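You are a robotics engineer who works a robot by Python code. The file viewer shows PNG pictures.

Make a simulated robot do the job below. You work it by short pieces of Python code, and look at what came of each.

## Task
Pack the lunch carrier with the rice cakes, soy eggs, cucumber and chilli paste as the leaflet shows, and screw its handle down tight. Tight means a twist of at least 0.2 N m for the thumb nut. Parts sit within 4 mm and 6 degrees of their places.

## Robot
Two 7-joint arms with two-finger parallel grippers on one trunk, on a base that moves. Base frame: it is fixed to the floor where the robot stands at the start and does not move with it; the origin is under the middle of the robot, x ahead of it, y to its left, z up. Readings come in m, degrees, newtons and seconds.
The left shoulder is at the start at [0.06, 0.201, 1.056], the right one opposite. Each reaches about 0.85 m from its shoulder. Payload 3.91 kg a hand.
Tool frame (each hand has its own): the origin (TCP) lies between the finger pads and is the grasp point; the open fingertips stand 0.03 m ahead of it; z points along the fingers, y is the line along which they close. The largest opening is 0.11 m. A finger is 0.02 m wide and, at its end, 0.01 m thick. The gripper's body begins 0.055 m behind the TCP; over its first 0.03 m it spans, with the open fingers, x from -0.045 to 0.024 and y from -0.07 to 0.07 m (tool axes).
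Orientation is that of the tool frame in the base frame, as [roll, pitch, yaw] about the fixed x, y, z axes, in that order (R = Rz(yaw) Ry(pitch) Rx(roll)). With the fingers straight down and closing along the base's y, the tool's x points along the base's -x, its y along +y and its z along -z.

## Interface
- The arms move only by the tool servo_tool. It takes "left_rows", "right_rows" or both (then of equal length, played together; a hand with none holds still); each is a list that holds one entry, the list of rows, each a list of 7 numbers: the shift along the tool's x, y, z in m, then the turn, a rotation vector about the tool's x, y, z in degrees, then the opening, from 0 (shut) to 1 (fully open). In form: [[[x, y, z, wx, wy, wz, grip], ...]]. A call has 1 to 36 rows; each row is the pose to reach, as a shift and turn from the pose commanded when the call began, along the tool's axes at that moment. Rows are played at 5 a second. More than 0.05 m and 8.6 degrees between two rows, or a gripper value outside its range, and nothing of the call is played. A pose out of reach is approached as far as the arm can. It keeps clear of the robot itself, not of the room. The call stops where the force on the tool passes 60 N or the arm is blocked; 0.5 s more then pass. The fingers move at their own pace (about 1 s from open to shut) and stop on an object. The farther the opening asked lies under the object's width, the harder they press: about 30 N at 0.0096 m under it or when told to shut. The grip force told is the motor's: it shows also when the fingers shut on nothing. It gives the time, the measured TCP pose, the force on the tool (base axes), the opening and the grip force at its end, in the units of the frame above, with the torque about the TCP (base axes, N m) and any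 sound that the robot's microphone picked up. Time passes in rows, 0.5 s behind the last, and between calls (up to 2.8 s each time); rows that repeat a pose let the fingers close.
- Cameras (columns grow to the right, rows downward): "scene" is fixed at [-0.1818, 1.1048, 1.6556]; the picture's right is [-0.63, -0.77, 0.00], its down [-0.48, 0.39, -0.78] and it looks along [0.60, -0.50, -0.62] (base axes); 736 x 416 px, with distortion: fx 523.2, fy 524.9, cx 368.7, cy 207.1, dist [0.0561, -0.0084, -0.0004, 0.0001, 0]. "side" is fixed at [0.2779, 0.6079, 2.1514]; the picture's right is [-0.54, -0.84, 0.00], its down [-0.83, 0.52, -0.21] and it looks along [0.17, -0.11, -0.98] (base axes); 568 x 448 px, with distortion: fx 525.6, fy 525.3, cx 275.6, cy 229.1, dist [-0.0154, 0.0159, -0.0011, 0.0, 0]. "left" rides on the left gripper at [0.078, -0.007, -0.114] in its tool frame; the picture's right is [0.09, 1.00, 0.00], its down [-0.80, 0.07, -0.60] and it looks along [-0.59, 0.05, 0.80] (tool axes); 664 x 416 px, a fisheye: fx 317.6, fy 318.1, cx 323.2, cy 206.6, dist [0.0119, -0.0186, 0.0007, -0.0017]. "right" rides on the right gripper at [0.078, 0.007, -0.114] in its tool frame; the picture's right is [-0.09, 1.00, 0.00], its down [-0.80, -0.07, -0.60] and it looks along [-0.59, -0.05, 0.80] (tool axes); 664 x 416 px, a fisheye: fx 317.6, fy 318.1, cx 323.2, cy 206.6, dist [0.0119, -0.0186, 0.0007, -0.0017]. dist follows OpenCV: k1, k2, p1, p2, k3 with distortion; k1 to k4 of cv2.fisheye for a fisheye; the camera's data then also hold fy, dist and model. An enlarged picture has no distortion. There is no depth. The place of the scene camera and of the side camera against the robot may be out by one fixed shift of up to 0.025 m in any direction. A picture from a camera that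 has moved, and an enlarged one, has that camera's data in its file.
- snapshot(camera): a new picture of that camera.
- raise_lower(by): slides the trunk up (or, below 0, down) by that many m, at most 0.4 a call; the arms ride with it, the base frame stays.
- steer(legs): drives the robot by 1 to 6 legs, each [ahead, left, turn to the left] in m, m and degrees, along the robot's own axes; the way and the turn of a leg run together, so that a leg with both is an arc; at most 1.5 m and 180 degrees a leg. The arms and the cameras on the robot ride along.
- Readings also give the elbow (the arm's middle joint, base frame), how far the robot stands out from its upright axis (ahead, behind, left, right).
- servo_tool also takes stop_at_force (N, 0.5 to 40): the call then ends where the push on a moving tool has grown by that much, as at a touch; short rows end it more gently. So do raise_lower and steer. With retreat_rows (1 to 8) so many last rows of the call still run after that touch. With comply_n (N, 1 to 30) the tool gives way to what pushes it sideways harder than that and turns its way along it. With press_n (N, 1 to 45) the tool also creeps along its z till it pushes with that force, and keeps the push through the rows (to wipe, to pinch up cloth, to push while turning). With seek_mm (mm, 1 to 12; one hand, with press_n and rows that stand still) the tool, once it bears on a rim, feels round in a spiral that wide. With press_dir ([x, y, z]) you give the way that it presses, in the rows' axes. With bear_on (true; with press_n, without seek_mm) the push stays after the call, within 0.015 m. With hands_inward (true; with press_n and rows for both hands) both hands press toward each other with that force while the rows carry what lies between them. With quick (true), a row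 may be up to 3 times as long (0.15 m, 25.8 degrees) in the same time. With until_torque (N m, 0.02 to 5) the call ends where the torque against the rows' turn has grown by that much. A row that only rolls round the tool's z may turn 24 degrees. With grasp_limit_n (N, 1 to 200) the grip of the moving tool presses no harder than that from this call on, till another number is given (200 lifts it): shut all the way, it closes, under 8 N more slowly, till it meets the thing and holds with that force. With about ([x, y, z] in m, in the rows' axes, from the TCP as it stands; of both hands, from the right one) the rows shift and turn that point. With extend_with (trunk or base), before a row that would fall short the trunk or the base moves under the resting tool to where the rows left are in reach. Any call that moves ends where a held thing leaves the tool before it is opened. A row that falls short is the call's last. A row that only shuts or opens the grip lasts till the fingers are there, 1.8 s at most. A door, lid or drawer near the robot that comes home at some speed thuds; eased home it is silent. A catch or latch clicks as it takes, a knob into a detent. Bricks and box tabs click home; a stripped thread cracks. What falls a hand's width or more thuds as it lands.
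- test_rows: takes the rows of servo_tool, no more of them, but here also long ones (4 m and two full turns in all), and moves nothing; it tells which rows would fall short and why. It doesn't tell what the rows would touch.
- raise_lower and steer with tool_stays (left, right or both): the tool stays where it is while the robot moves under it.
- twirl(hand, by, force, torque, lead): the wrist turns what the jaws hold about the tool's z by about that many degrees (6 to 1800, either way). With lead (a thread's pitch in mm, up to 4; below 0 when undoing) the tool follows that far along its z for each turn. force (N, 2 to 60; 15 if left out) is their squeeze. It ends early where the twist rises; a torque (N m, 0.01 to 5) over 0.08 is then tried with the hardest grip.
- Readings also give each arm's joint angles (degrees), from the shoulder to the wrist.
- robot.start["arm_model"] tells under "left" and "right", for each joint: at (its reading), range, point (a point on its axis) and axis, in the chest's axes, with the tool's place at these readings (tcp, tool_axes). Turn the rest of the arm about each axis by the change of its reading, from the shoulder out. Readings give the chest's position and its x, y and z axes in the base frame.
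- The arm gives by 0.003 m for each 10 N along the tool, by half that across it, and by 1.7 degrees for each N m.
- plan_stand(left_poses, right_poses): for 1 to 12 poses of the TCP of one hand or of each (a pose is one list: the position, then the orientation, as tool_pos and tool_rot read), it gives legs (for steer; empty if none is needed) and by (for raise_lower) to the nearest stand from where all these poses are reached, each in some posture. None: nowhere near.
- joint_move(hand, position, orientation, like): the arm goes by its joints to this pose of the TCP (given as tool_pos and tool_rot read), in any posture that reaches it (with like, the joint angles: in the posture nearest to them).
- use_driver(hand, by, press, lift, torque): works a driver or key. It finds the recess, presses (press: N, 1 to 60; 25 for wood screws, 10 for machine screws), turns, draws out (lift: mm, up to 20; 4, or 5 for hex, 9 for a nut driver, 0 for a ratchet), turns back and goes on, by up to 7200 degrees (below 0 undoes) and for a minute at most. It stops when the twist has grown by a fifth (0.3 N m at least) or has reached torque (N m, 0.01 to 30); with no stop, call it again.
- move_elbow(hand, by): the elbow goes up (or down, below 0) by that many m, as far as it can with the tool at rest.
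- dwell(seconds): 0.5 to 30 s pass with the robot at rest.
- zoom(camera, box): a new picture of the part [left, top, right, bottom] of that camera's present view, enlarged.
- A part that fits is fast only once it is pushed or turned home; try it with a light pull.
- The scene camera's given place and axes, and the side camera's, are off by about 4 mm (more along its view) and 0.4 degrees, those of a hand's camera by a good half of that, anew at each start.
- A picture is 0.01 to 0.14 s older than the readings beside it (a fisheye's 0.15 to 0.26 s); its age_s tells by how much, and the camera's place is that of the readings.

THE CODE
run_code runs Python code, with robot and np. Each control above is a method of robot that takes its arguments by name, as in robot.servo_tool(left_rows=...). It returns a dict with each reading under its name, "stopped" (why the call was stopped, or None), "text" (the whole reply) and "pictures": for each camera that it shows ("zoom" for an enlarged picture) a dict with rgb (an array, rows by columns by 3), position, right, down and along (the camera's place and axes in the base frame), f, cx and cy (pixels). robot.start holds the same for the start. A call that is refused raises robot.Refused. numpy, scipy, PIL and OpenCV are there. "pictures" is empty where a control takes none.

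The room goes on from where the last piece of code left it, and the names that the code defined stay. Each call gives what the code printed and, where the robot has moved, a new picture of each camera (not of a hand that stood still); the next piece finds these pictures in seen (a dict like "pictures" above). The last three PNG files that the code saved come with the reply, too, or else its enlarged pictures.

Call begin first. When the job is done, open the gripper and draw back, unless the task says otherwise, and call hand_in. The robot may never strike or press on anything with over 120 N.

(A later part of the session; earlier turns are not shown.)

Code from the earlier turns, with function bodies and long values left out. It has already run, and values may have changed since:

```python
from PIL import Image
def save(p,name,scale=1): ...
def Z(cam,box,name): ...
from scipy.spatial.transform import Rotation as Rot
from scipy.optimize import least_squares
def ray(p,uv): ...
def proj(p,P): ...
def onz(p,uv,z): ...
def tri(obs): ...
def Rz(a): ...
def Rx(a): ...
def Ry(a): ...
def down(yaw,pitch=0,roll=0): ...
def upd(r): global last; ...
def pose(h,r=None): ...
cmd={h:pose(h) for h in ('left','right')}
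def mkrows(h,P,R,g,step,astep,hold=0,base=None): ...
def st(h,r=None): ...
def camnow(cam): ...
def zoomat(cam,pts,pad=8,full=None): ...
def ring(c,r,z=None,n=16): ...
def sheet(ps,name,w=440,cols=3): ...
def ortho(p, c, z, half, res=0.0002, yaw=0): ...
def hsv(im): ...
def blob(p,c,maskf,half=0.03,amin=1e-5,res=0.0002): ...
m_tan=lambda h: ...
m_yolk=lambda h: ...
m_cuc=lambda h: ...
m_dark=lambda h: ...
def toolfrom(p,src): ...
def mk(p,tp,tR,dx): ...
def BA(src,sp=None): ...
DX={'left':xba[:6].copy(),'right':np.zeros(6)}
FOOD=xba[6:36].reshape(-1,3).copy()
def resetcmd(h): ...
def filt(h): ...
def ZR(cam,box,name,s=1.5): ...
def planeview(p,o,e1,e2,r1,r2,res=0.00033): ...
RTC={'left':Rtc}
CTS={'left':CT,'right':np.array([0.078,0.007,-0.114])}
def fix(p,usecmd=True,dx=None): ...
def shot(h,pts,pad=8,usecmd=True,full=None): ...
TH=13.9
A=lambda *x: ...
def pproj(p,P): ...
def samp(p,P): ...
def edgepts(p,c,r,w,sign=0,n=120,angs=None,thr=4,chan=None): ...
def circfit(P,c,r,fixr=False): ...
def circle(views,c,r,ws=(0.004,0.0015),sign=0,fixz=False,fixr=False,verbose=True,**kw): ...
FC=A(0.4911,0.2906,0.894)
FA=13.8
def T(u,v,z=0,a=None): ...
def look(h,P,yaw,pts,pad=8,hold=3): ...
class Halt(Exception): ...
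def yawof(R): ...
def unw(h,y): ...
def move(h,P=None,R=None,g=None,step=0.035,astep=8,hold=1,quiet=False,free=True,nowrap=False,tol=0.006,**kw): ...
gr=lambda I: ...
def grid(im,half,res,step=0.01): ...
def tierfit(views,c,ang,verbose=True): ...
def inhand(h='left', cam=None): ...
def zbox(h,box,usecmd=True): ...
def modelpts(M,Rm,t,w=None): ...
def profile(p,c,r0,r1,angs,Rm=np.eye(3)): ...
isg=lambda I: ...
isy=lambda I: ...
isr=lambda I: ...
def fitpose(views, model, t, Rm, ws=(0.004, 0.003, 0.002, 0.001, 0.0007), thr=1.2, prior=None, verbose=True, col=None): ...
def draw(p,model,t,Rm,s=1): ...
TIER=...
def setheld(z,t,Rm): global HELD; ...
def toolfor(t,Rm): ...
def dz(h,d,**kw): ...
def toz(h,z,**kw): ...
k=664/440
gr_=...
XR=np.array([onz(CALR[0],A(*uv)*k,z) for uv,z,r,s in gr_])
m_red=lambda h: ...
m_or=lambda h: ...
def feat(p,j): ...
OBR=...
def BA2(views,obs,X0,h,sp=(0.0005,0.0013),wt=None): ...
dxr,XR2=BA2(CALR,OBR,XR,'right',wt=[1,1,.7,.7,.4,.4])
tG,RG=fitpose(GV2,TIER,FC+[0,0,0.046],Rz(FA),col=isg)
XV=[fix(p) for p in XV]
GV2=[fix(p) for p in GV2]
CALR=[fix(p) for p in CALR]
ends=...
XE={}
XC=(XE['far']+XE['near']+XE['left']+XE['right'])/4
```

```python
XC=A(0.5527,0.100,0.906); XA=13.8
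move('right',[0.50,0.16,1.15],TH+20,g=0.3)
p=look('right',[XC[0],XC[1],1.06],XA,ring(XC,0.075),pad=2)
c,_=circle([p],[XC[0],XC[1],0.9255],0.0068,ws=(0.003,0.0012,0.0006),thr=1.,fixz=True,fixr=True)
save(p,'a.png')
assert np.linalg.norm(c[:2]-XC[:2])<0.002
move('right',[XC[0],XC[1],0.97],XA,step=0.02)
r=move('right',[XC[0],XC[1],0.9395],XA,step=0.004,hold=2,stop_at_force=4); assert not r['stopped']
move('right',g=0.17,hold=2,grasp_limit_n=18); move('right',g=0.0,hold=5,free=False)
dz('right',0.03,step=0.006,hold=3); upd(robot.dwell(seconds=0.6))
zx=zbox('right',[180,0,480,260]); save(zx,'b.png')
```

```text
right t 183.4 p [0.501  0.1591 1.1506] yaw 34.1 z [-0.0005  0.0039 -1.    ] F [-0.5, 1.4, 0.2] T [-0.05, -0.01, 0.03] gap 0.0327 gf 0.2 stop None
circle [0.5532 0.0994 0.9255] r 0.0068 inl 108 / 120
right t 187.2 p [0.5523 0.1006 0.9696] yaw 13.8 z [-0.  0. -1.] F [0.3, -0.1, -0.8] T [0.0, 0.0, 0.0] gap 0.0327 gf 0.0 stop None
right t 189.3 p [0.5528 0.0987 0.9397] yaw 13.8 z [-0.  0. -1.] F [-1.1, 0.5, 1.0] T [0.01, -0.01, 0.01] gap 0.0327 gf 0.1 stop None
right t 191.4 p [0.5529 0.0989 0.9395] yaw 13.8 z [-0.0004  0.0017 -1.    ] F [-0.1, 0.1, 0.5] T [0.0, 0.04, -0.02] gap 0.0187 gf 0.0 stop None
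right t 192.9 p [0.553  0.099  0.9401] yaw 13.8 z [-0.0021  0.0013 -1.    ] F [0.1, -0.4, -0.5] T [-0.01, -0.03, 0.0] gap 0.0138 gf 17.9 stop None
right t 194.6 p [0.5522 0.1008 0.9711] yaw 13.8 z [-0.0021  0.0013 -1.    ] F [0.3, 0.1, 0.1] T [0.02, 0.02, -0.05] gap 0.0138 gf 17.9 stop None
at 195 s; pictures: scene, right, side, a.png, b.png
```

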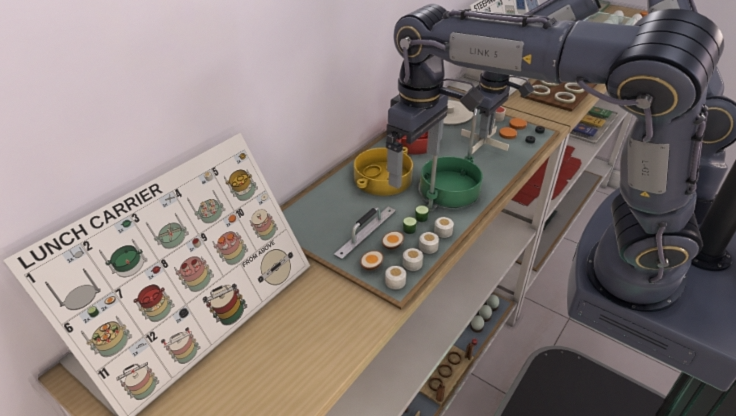

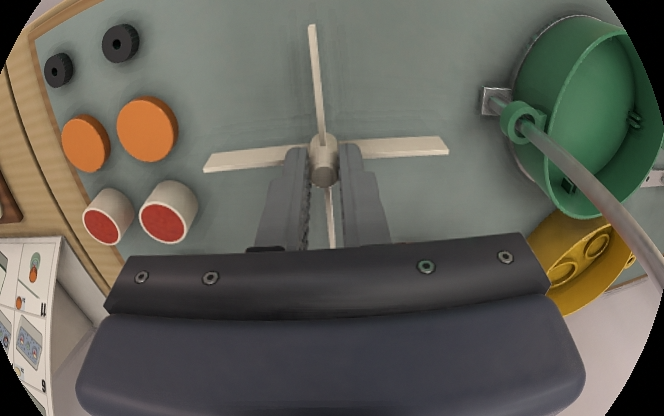

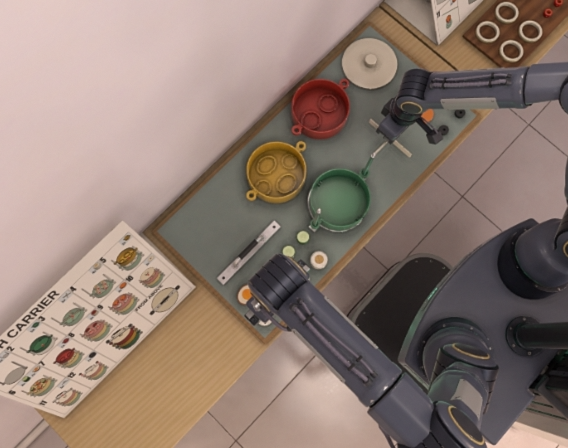

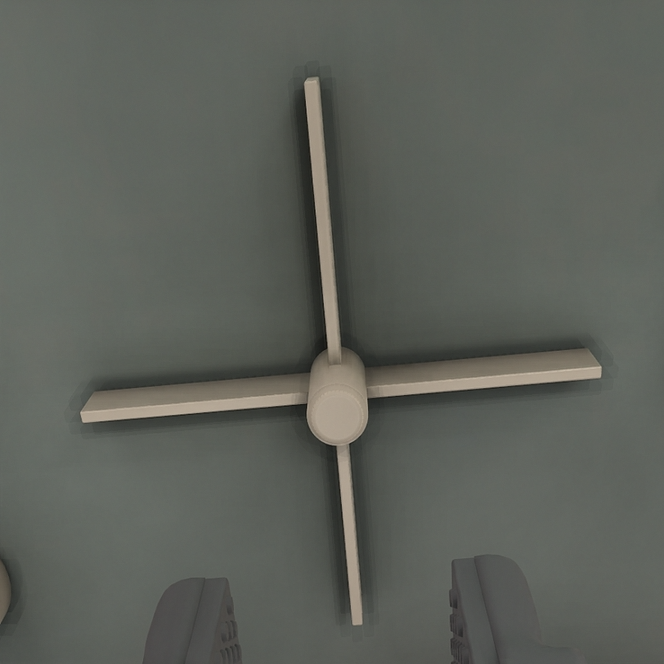

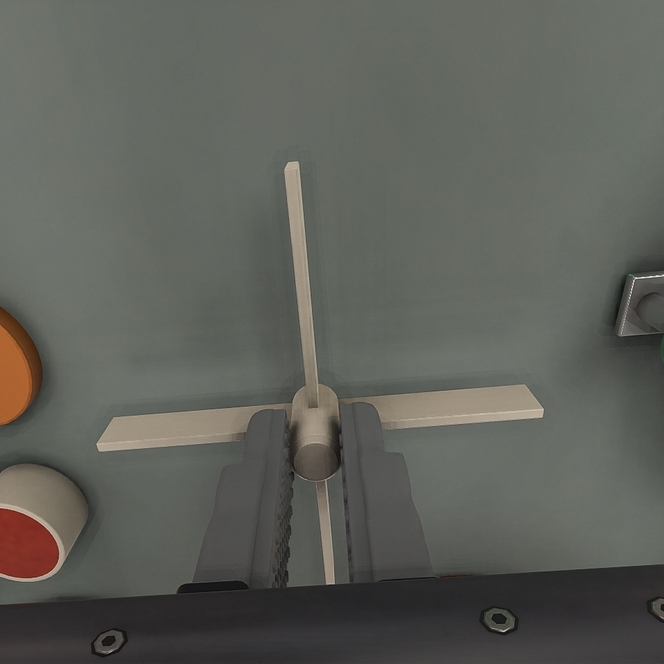

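```python
toz('right',1.14,step=0.025)
move('left',[0.33,0.60,1.17])
tG=A(0.4906,0.2897,0.941)
move('right',[tG[0],tG[1],1.14],FA,step=0.025,hold=2)
toz('right',1.02,step=0.015,stop_at_force=4)
p=look('right',cmd['right'][0],FA,np.r_[ring(tG,0.1),ring(tG,0.075,0.9)],pad=2)
t,Rm=fitpose([p],TIER,tG,Rz(FA),col=isg)
tp,tR=p['tool']; print(tp)
h=0.075
Image.fromarray(grid(ortho(p,tp,tp[2]-0.0335,h,0.00015,yawof(tR))[0],h,0.00015,0.005)).save('a.png'); save(p,'b.png')
```

```text
right t 197.1 p [0.5524 0.1013 1.1403] yaw 13.8 z [-0.0021  0.0013 -1.    ] F [0.0, 0.5, -0.6] T [-0.04, 0.0, -0.01] gap 0.0138 gf 17.4 stop None
left t 197.9 p [0.3264 0.6008 1.1684] yaw 13.8 z [ 0.0051 -0.0059 -1.    ] F [0.4, -0.4, 0.0] T [0.0, -0.01, -0.01] gap 0.1099 gf 0.0 stop None
right t 200.9 p [0.4917 0.291  1.1404] yaw 13.8 z [-0.0017 -0.0004 -1.    ] F [-0.1, -0.4, 0.5] T [0.02, 0.0, -0.02] gap 0.0138 gf 17.8 stop None
right t 206.2 p [0.4917 0.2897 1.0188] yaw 13.8 z [-0.0017 -0.0004 -1.    ] F [-0.1, -0.3, -1.1] T [-0.02, 0.0, 0.02] gap 0.0138 gf 17.3 stop None
pose [0.4892 0.2897 0.9422] rpy [-0.24 -0.57 13.76] inl 269 / 401 rms 0.116
[0.4914 0.2897 1.0195]
at 208 s; pictures: scene, right, left, side, a.png, b.png
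```

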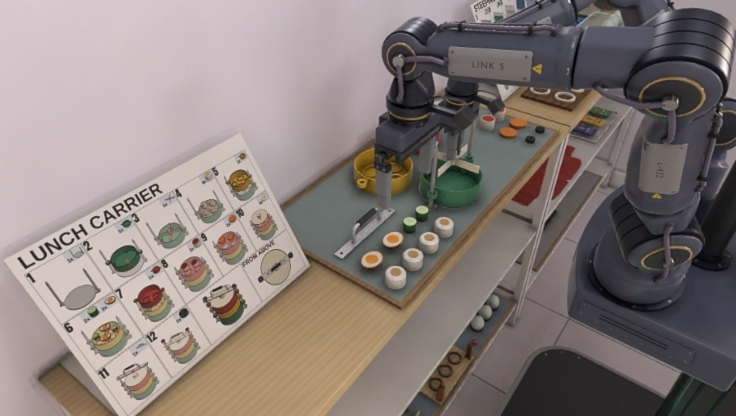

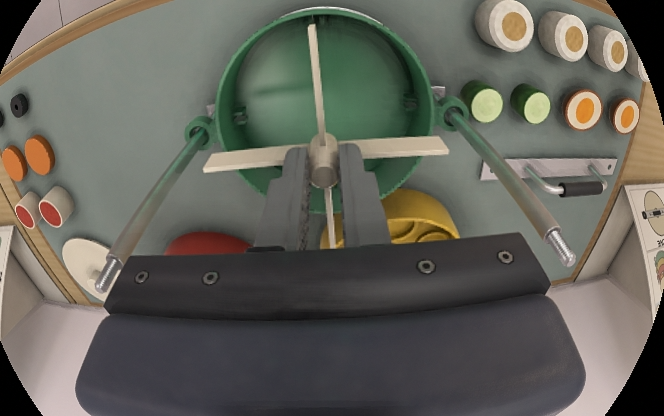

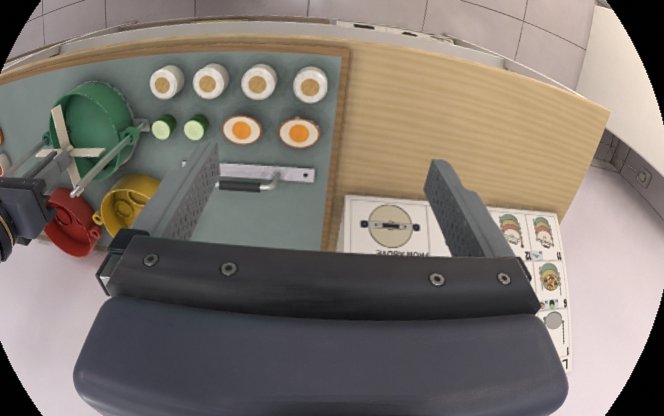

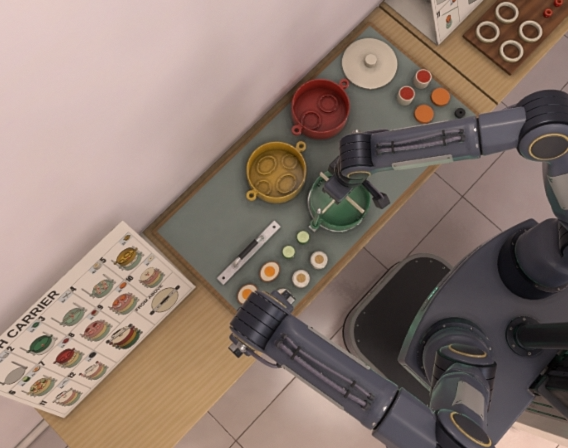

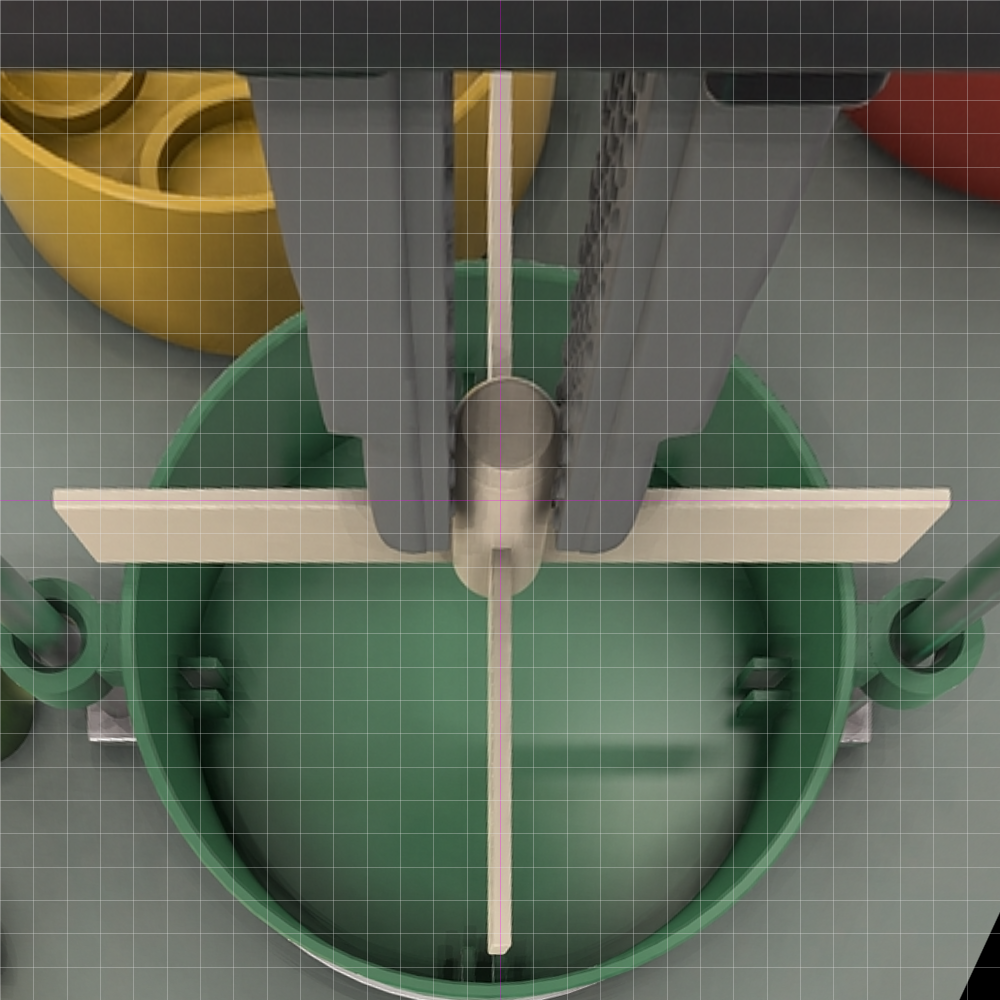

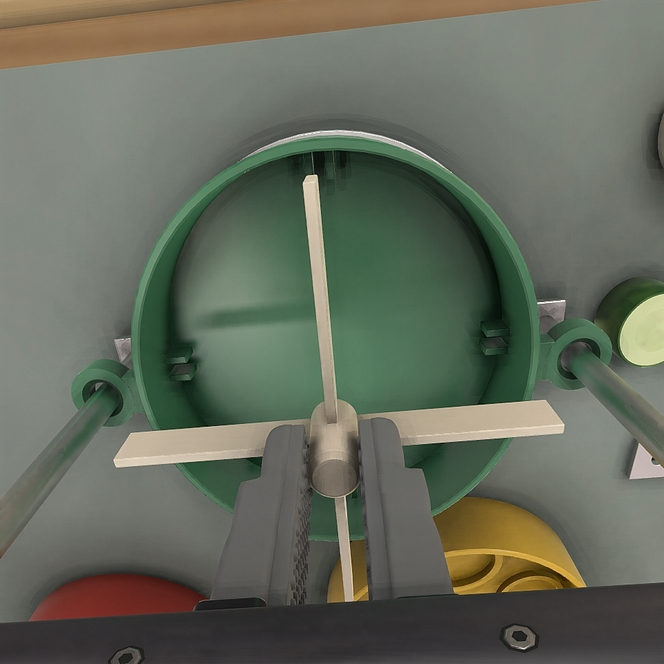

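```python
t,Rm=fitpose([p],TIER,[0.4906,0.2897,0.941],Rz(FA),col=isg,prior=(A(0.01,0.01,0.0005),A(0.02,0.02,5)))
d=t-tp; d[2]=0; print(d)
move('right',cmd['right'][0]+d,hold=2)
r=toz('right',0.967,step=0.003,stop_at_force=2.5,hold=2); upd(robot.dwell(seconds=0.6))
p=zbox('right',[170,0,490,260]); tp,tR=p['tool']
t,Rm=fitpose([p],TIER,[0.4906,0.2897,0.941],Rz(FA),col=isg,prior=(A(0.01,0.01,0.0005),A(0.02,0.02,5))); print(t-tp,yawof(tR))
Image.fromarray(grid(ortho(p,tp,t[2]-0.0305,h,0.00015,yawof(tR))[0],h,0.00015,0.005)).save('a.png'); save(p,'b.png')
```

```text
pose [0.4893 0.2896 0.9424] rpy [-0.01 -0.03 13.86] inl 254 / 401 rms 0.119
[-0.0021 -0.0001  0.    ]
right t 208.4 p [0.4909 0.2886 1.0212] yaw 13.8 z [-0.0017 -0.0004 -1.    ] F [-0.6, 0.6, -0.2] T [-0.02, 0.0, 0.01] gap 0.0138 gf 17.9 stop None
right t 212.6 p [0.4898 0.2898 0.9662] yaw 13.8 z [-0.0017 -0.0004 -1.    ] F [0.7, -0.1, -0.8] T [0.04, -0.03, -0.02] gap 0.0138 gf 17.8 stop None
pose [0.49   0.2902 0.9416] rpy [-0.   -0.01 13.77] inl 268 / 397 rms 0.112
[-0.      0.0003 -0.0254] 13.78478845163971
at 213 s; pictures: scene, right, side, a.png, b.png
```

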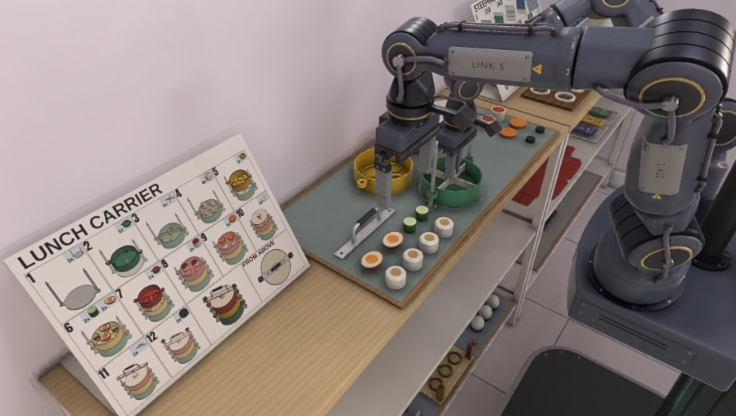

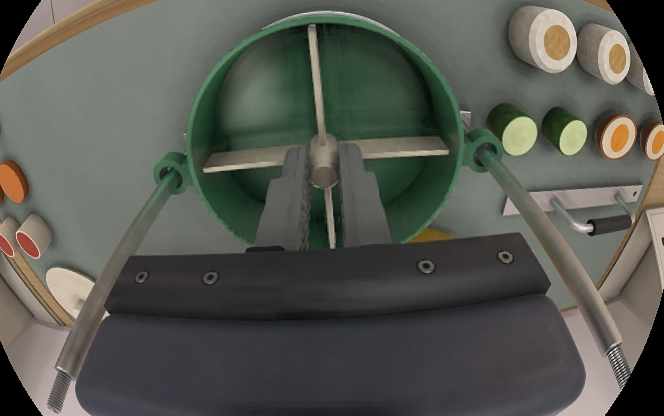

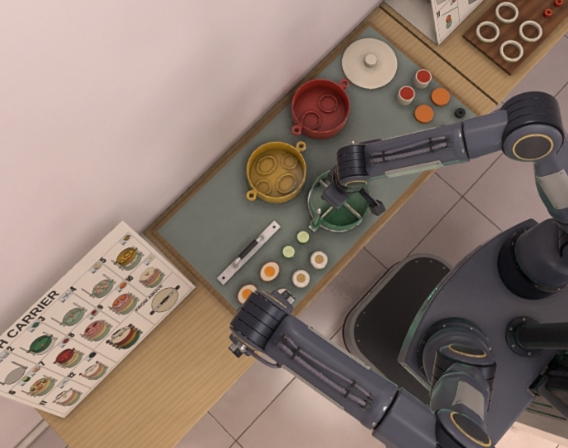

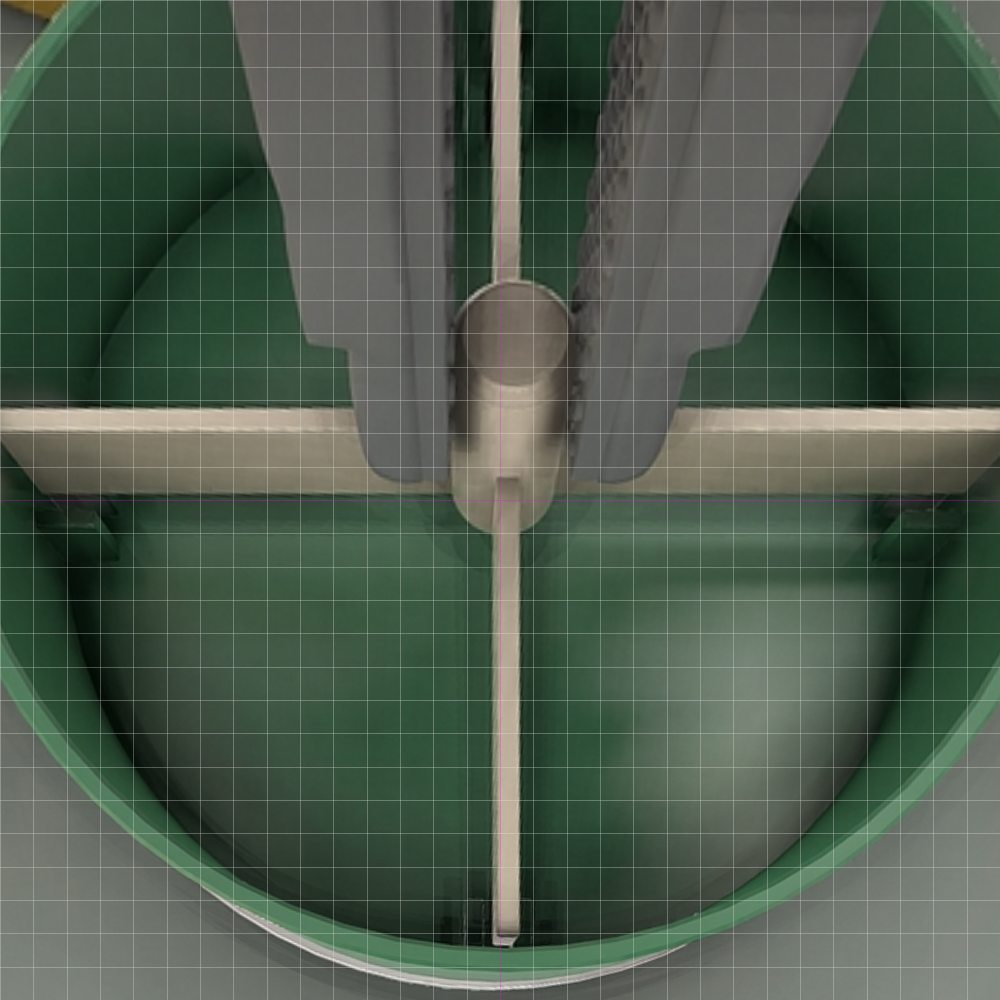

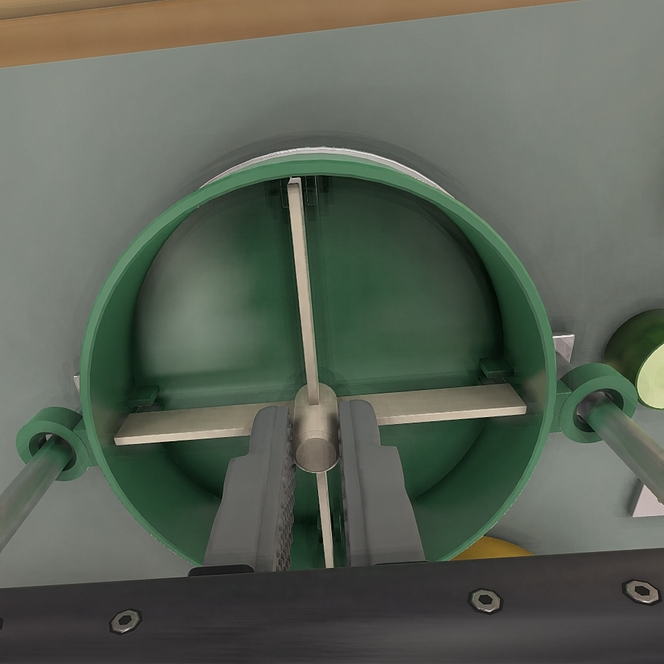

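```python
move('right',cmd['right'][0]+T(0.0002,0.0004),hold=1,free=False)
r=toz('right',0.944,step=0.001,stop_at_force=2.5,free=False)
r=upd(robot.dwell(seconds=1)); print(r['right_mean force'],r['right_torque'])
p=zbox('right',[170,0,490,260]); tp,tR=p['tool']
t,Rm=fitpose([p],TIER,[0.4906,0.2897,0.941],Rz(FA),col=isg,prior=(A(0.01,0.01,0.0005),A(0.02,0.02,5))); print(t-tp,yawof(tR))
sheet([zbox('right',[180,120,260,200]),zbox('right',[390,105,470,185]),zbox('right',[275,0,355,80]),p],'a.png',w=664,cols=2)
```

```text
right t 213.7 p [0.4898 0.2898 0.9664] yaw 13.8 z [-0.0017 -0.0004 -1.    ] F [-0.4, -0.6, -0.1] T [-0.01, -0.02, 0.01] gap 0.0138 gf 17.9 stop None
right t 215.1 p [0.4887 0.2901 0.9638] yaw 13.8 z [-0.0021  0.0013 -1.    ] F [-0.5, -0.1, 1.5] T [-0.04, 0.04, -0.04] gap 0.0138 gf 17.4 stop stopped in row 5 (right hand): the force on the tool changed by as much as was asked; the commanded pose now lies on the row's line, as far along as the tool got
[-0.39, 0.45, 1.51] [0.0, 0.01, 0.01]
pose [0.4901 0.2901 0.9418] rpy [ 0.   -0.01 13.8 ] inl 255 / 386 rms 0.107
[ 0.001  -0.0004 -0.0219] 13.805461204595554
at 216 s; pictures: scene, right, side, a.png
```

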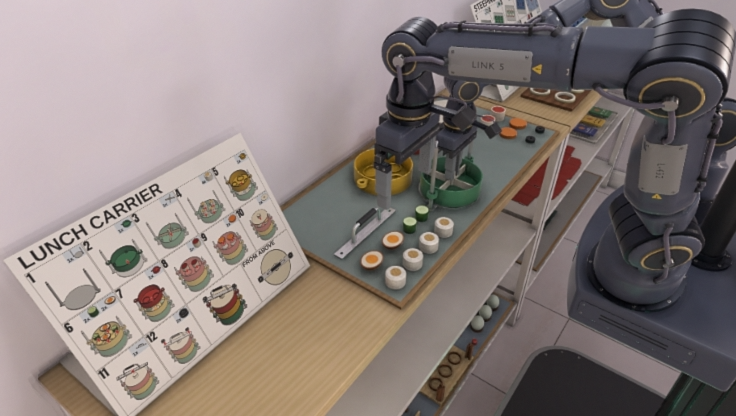

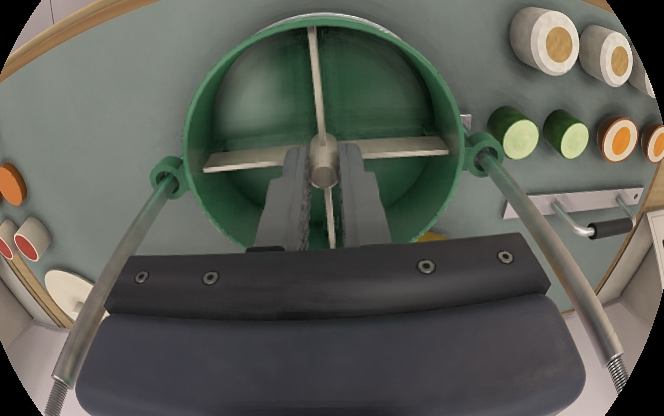

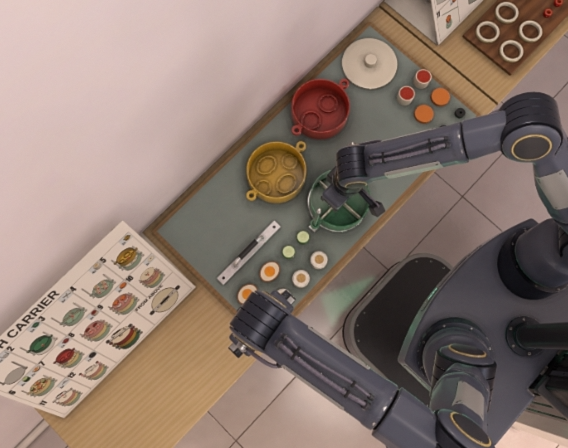

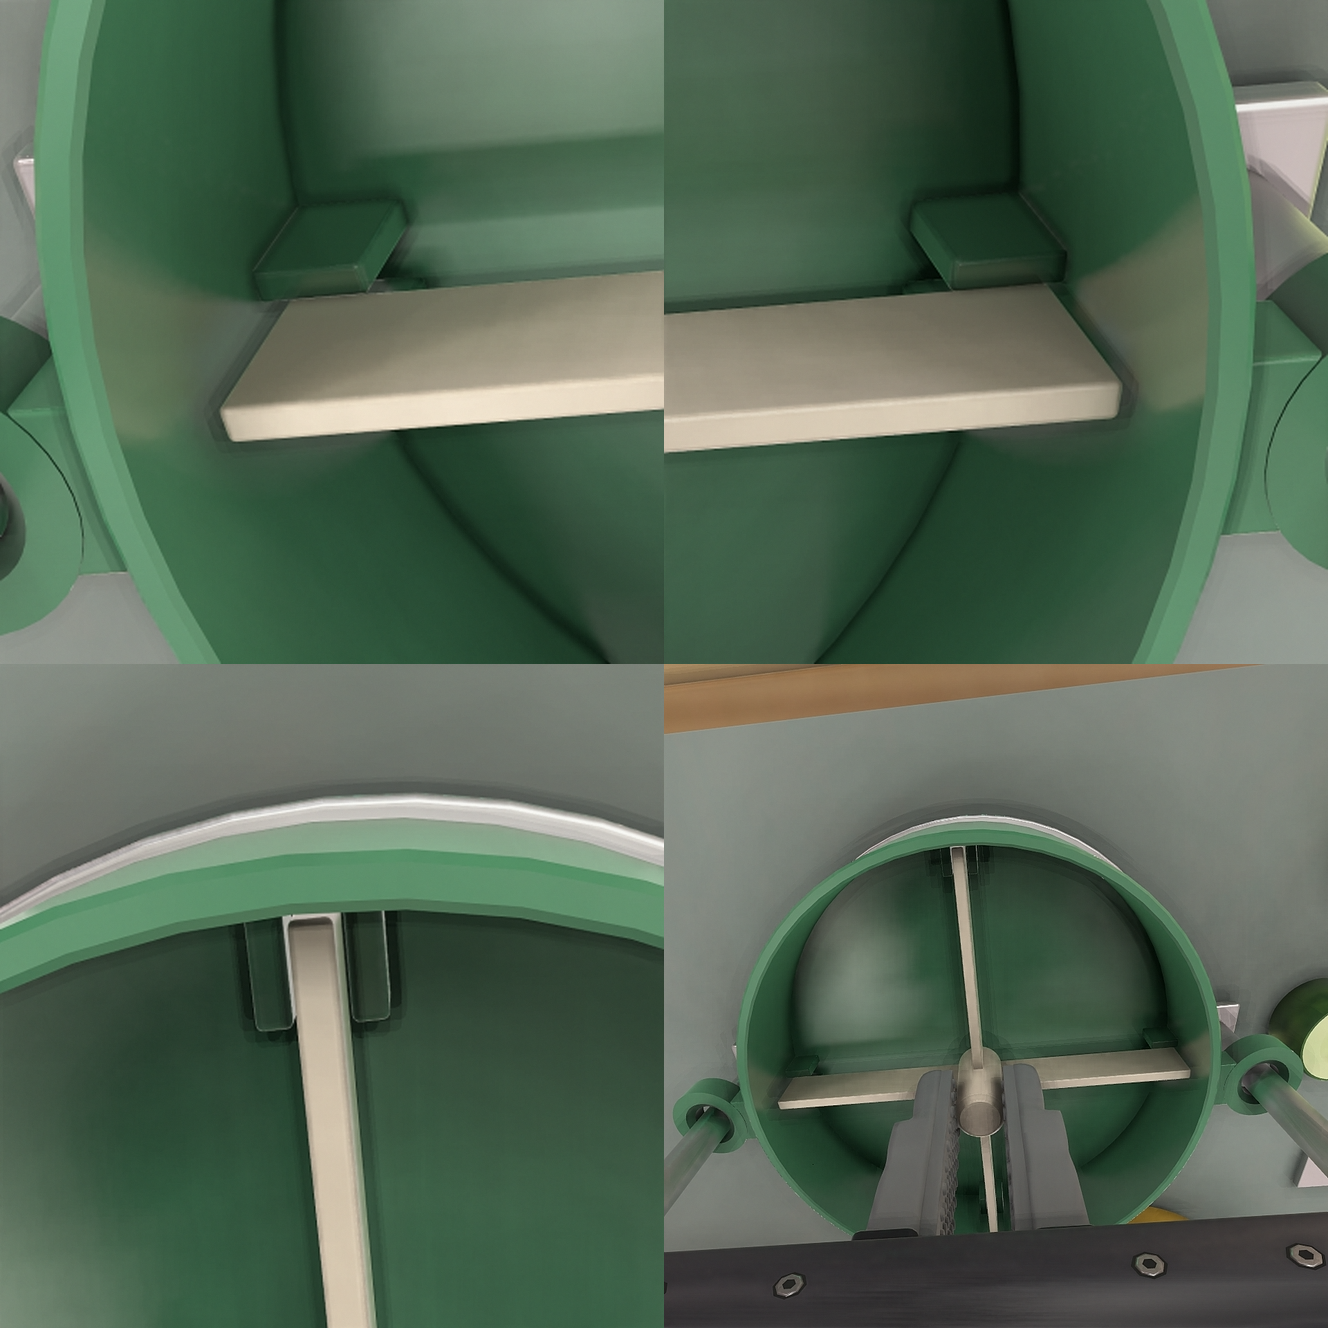

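```python
def relG(h,box=[170,0,490,260],col=isg,t0=None):
    p=zbox(h,box); tp,tR=p['tool']
    t,Rm=fitpose([p],TIER,[0.4901,0.2901,0.9415] if t0 is None else t0,Rz(FA),col=col,prior=(A(0.01,0.01,0.001),A(0.02,0.02,5)),verbose=False)
    print('tier',t,'minus tcp (u,v,z) mm',(Rz(-TH)@(t-tp)*1000).round(2),'yaw diff %.2f'%(yawof(tR)-Rot.from_matrix(Rm).as_euler('xyz',degrees=True)[2])); return p,t,Rm
move('right',cmd['right'][0]+T(0.0008,-0.0005,0.0005),hold=3,free=False); upd(robot.dwell(seconds=0.5)); relG('right')
r=toz('right',0.957,step=0.0005,stop_at_force=3,free=False)
r=upd(robot.dwell(seconds=1)); print(r['right_mean force'],r['right_torque']); p,t,Rm=relG('right')
sheet([zbox('right',[180,120,260,200]),zbox('right',[390,105,470,185]),zbox('right',[275,0,355,80]),p],'a.png',w=500,cols=2)
```

```text
right t 217.0 p [0.4895 0.2898 0.9649] yaw 13.8 z [-0.0017 -0.0004 -1.    ] F [-0.6, -0.7, -0.4] T [0.0, 0.0, -0.01] gap 0.0138 gf 17.0 stop None
tier [0.4898 0.2892 0.9416] minus tcp (u,v,z) mm [  0.08  -0.25 -23.17] yaw diff 0.01
right t 220.9 p [0.4908 0.2892 0.9584] yaw 13.8 z [-0.0017 -0.0004 -1.    ] F [0.3, 0.2, -1.2] T [-0.01, -0.01, 0.02] gap 0.0138 gf 17.6 stop None
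[0.14, -0.05, -0.22] [0.01, 0.01, -0.03]
tier [0.4903 0.2898 0.9421] minus tcp (u,v,z) mm [  0.06   0.17 -15.99] yaw diff 0.02
at 222 s; pictures: scene, right, side, a.png
```

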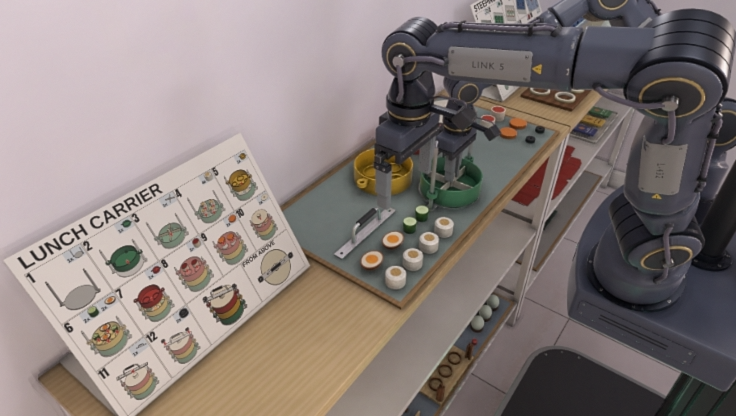

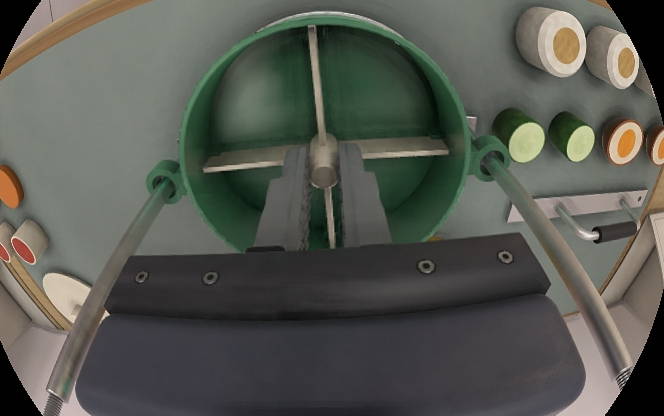

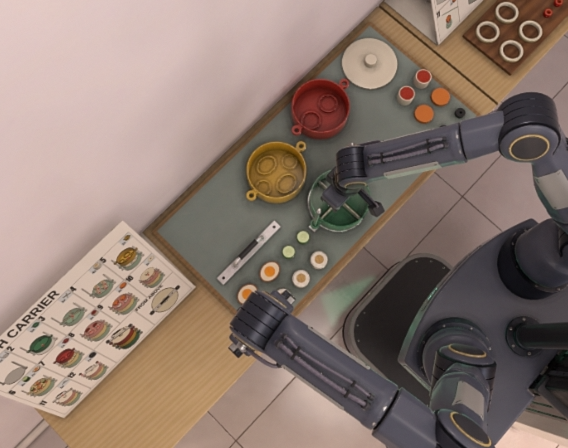

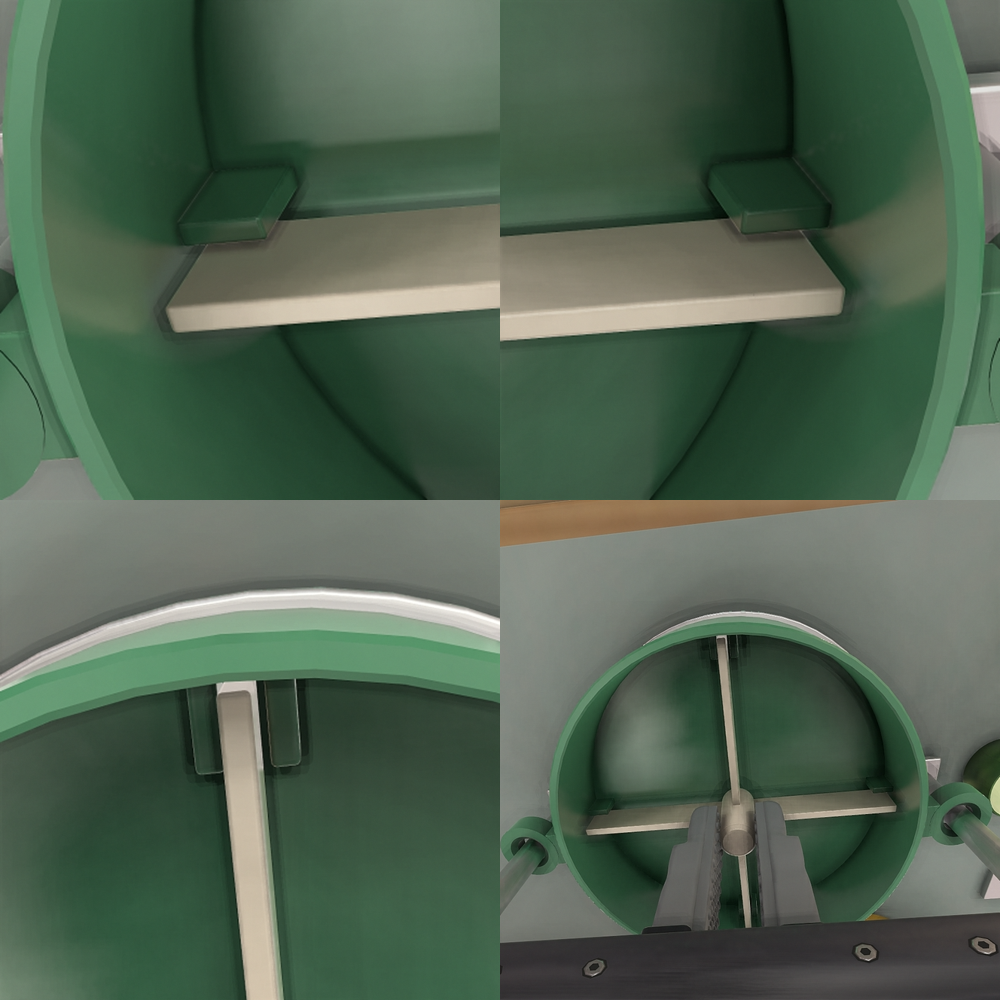

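```python
r=toz('right',0.943,step=0.0007,stop_at_force=3,free=False)
r=upd(robot.dwell(seconds=1)); print(r['right_mean force'],r['right_torque']); p,t,Rm=relG('right')
sheet([zbox('right',[180,120,260,200]),zbox('right',[390,105,470,185])],'a.png',w=500,cols=2)
```

```text
right t 225.0 p [0.4915 0.2903 0.9507] yaw 13.8 z [-0.0017 -0.0004 -1.    ] F [-0.5, 0.7, -0.3] T [0.01, 0.0, 0.0] gap 0.0138 gf 17.4 stop stopped in row 13 (right hand): the force on the tool changed by as much as was asked; the commanded pose now lies on the row's line, as far along as the tool got
[0.03, -0.05, -0.29] [0.03, -0.04, 0.01]
tier [0.4914 0.2897 0.9416] minus tcp (u,v,z) mm [-0.25  0.19 -9.13] yaw diff -0.01
at 226 s; pictures: scene, right, side, a.png
```

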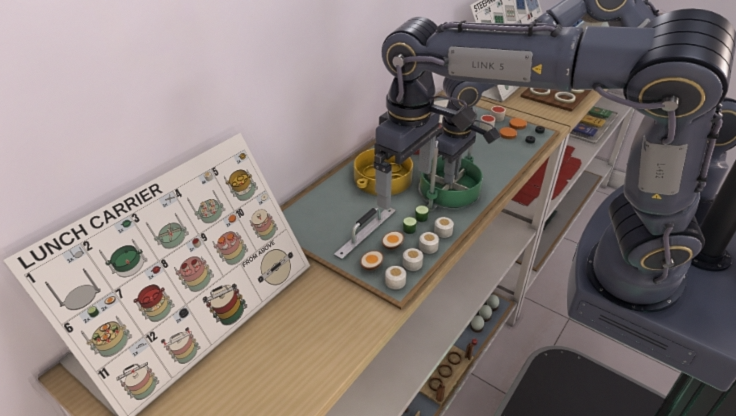

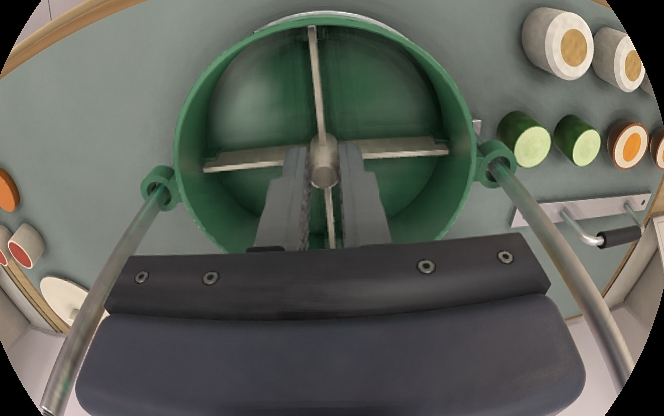

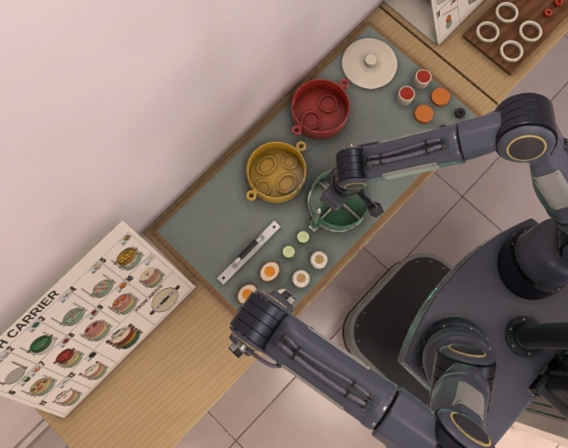

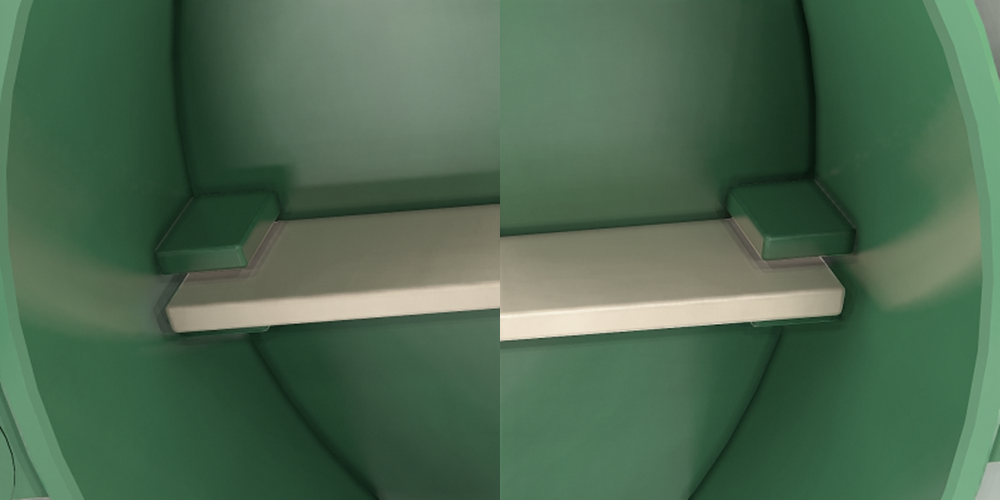

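```python
move('right',g=0.22,hold=3,free=False)
toz('right',1.0,step=0.01,stop_at_force=4); toz('right',1.15,step=0.03)
move('right',[0.50,-0.08,1.18],TH,g=0.5)
def boxpts(x,y,z,d=0.003):
    ax=[np.linspace(a,b,max(2,int(abs(b-a)/d)+1)) for a,b in (x,y,z)]
    G=np.stack(np.meshgrid(*ax,indexing='ij'),-1); m=np.zeros(G.shape[:3],bool); m[[0,-1]]=1; m[:,[0,-1]]=1; m[:,:,[0,-1]]=1
    return G[m]
def gpts(h,gap):
    cy=CTS[h][1]; F=[];B=[]
    for s in (1,-1):
        F.append(boxpts((-.0105,.0105),(s*gap/2,s*(gap/2+.0105)),(0,.03),0.002)); F.append(boxpts((-.011,.011),(s*gap/2,s*(gap/2+.016)),(-.055,0)))
    B.append(boxpts((-.025,.025),(-.058,.058),(-.107,-.055))); B.append(boxpts((-.046,-.024),(-.021,.021),(-.1,-.058)))
    B.append(np.concatenate([ring(A(0,0,z),0.037,n=60) for z in np.arange(-.18,-.105,.005)]))
    B.append(boxpts((.068,.105),(cy-.016,cy+.016),(-.148,-.112))); B.append(boxpts((.03,.07),(cy-.008,cy+.008),(-.136,-.122)))
    return np.concatenate(F),np.concatenate(B)
def dcyl(P,c,r,z0,z1):
    a=np.hypot(P[:,0]-c[0],P[:,1]-c[1])-r; b=np.maximum(P[:,2]-z1,z0-P[:,2])
    return (np.hypot(np.maximum(a,0),np.maximum(b,0))+np.minimum(np.maximum(a,b),0)).min()
def dwall(P,zr):
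    a=np.abs(np.hypot(P[:,0],P[:,1])-0.0705)-0.0015; b=P[:,2]-zr
    return (np.hypot(np.maximum(a,0),np.maximum(b,0))+np.minimum(np.maximum(a,b),0)).min()
def dcross(P,zt):
    a=np.minimum(np.abs(P[:,0]),np.abs(P[:,1]))-0.0015; b=P[:,2]-zt
    return min((np.hypot(np.maximum(a,0),np.maximum(b,0))+np.minimum(np.maximum(a,b),0)).min(),dcyl(P,(0,0),0.0075,0,zt+0.018))
def clear(h,gap,tip,yaw,pitch,zr,others=(),cross=None):
    # frame coordinates (u,v,z); tip = centre of the fingertips' ends
    R=down(yaw,pitch); tcp=A(*tip)-R[:,2]*0.03; F,B=gpts(h,gap); F=F@R.T+tcp; B=B@R.T+tcp; Al=np.r_[F,B]
    o=dict(rod=min(dcyl(Al,(0,s*0.087),0.0043,0,1.072) for s in (1,-1)),wall=dwall(Al,zr))
    if cross: o['cross']=dcross(F,cross)
    if others: o['other']=min(dcyl(F,c,r,0,z) for c,r,z in others)
    return o
p=look('left',[0.37,0.50,1.08],TH,FOOD[:4],pad=30)
for j in range(4): b=blob(p,FOOD[j],m_tan,0.025,amin=1e-4); print(b[1]-FOOD[j])
Image.fromarray(grid(ortho(p,FOOD[1],0.9145,0.03,0.0001,TH)[0],0.03,0.0001,0.005)).save('a.png')
for pitch in (0,-8,8):
  for yaw in range(-180,180,15):
    o=clear('left',0.045,(0.028,0.028,0.915),yaw,pitch,0.941,[((0.028*a,0.028*b),0.0195,0.929) for a,b in((-1,1),(1,-1),(-1,-1))],0.917)
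    if o['rod']>0.002: print(pitch,yaw,{k:round(v*1000,1) for k,v in o.items()})
```

```text
right t 227.1 p [0.491 0.29  0.951] yaw 13.7 z [-0.003  -0.0025 -1.    ] F [-0.3, -0.1, 0.3] T [0.0, 0.0, -0.02] gap 0.0237 gf 0.0 stop None
right t 229.5 p [0.4917 0.2901 0.9995] yaw 13.7 z [-0.003  -0.0025 -1.    ] F [0.1, 0.1, -0.5] T [0.01, 0.02, 0.01] gap 0.0237 gf 0.1 stop None
right t 231.2 p [0.4912 0.2888 1.1503] yaw 13.7 z [-0.003  -0.0025 -1.    ] F [0.2, -0.1, -0.4] T [0.03, -0.02, 0.0] gap 0.0237 gf 0.0 stop None
right t 234.7 p [ 0.4968 -0.0806  1.1799] yaw 14.0 z [ 0.0021 -0.0013 -1.    ] F [0.2, -0.8, -0.5] T [0.03, 0.03, -0.01] gap 0.0548 gf 0.1 stop None
[0.0002 0.0001 0.    ]
[ 0.0001  0.0002 -0.    ]
[ 0.      0.0003 -0.    ]
[-0.      0.0004 -0.    ]
0 -150 {'rod': 2.9, 'wall': 3.8, 'cross': -1.4, 'other': 3.9}
0 -120 {'rod': 7.9, 'wall': 3.8, 'cross': -1.4, 'other': 3.9}
0 -105 {'rod': 20.4, 'wall': -0.2, 'cross': -1.5, 'other': 2.0}
0 -90 {'rod': 6.0, 'wall': -1.4, 'cross': -0.7, 'other': 3.5}
0 -45 {'rod': 10.2, 'wall': -1.5, 'cross': -1.3, 'other': 10.3}
0 -30 {'rod': 24.0, 'wall': -1.4, 'cross': -2.2, 'other': 3.9}
0 -15 {'rod': 13.0, 'wall': -1.2, 'cross': -1.5, 'other': 2.0}
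0 30 {'rod': 2.9, 'wall': 3.8, 'cross': -1.4, 'other': 3.9}
0 60 {'rod': 7.9, 'wall': 3.8, 'cross': -1.4, 'other': 3.9}
0 75 {'rod': 9.1, 'wall': -0.2, 'cross': -1.5, 'other': 2.0}
0 90 {'rod': 10.5, 'wall': -1.4, 'cross': -0.7, 'other': 3.5}
0 105 {'rod': 13.9, 'wall': -1.2, 'cross': -1.5, 'other': 2.0}
0 120 {'rod': 14.8, 'wall': -1.4, 'cross': -2.2, 'other': 3.9}
0 135 {'rod': 11.2, 'wall': -1.5, 'cross': -1.3, 'other': 10.3}
0 150 {'rod': 13.6, 'wall': -1.4, 'cross': -2.2, 'other': 3.9}
0 165 {'rod': 13.0, 'wall': -1.2, 'cross': -1.5, 'other': 2.0}
-8 -180 {'rod': 10.8, 'wall': -1.5, 'cross': -0.7, 'other': 3.5}
-8 -150 {'rod': 2.8, 'wall': 1.0, 'cross': -1.3, 'other': 4.0}
-8 -90 {'rod': 5.1, 'wall': -1.5, 'cross': -0.7, 'other': 3.5}
-8 -45 {'rod': 3.9, 'wall': -1.5, 'cross': -1.4, 'other': 8.3}
-8 -30 {'rod': 5.6, 'wall': -1.4, 'cross': -2.3, 'other': 4.0}
-8 30 {'rod': 2.8, 'wall': 3.9, 'cross': -1.4, 'other': 2.4}
-8 45 {'rod': 5.4, 'wall': 9.1, 'cross': -1.4, 'other': 8.3}
-8 60 {'rod': 6.0, 'wall': 3.9, 'cross': -1.4, 'other': 2.4}
-8 90 {'rod': 14.7, 'wall': -1.5, 'cross': -0.7, 'other': 3.5}
-8 105 {'rod': 26.6, 'wall': -1.5, 'cross': -1.3, 'other': 2.0}
-8 120 {'rod': 27.5, 'wall': -1.4, 'cross': -2.3, 'other': 4.0}
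-8 135 {'rod': 23.9, 'wall': -1.5, 'cross': -1.4, 'other': 8.3}
-8 150 {'rod': 21.7, 'wall': -1.5, 'cross': -2.2, 'other': 2.4}
-8 165 {'rod': 25.1, 'wall': -1.5, 'cross': -1.4, 'other': 1.7}
8 -150 {'rod': 2.8, 'wall': 3.9, 'cross': -1.4, 'other': 2.4}
8 -135 {'rod': 5.4, 'wall': 9.1, 'cross': -1.4, 'other': 8.3}
8 -120 {'rod': 19.9, 'wall': 3.9, 'cross': -1.4, 'other': 2.4}
8 -105 {'rod': 15.0, 'wall': -0.2, 'cross': -1.4, 'other': 1.7}
8 -45 {'rod': 8.6, 'wall': -1.5, 'cross': -1.4, 'other': 8.3}
8 -30 {'rod': 23.8, 'wall': -1.5, 'cross': -2.2, 'other': 2.4}
8 -15 {'rod': 25.1, 'wall': -1.5, 'cross': -1.4, 'other': 1.7}
8 0 {'rod': 10.8, 'wall': -1.5, 'cross': -0.7, 'other': 3.5}
8 30 {'rod': 2.8, 'wall': 1.0, 'cross': -1.3, 'other': 4.0}
8 90 {'rod': 2.7, 'wall': -1.5, 'cross': -0.7, 'other': 3.5}
8 150 {'rod': 5.6, 'wall': -1.4, 'cross': -2.3, 'other': 4.0}
at 237 s; pictures: scene, right, left, side, a.png
```

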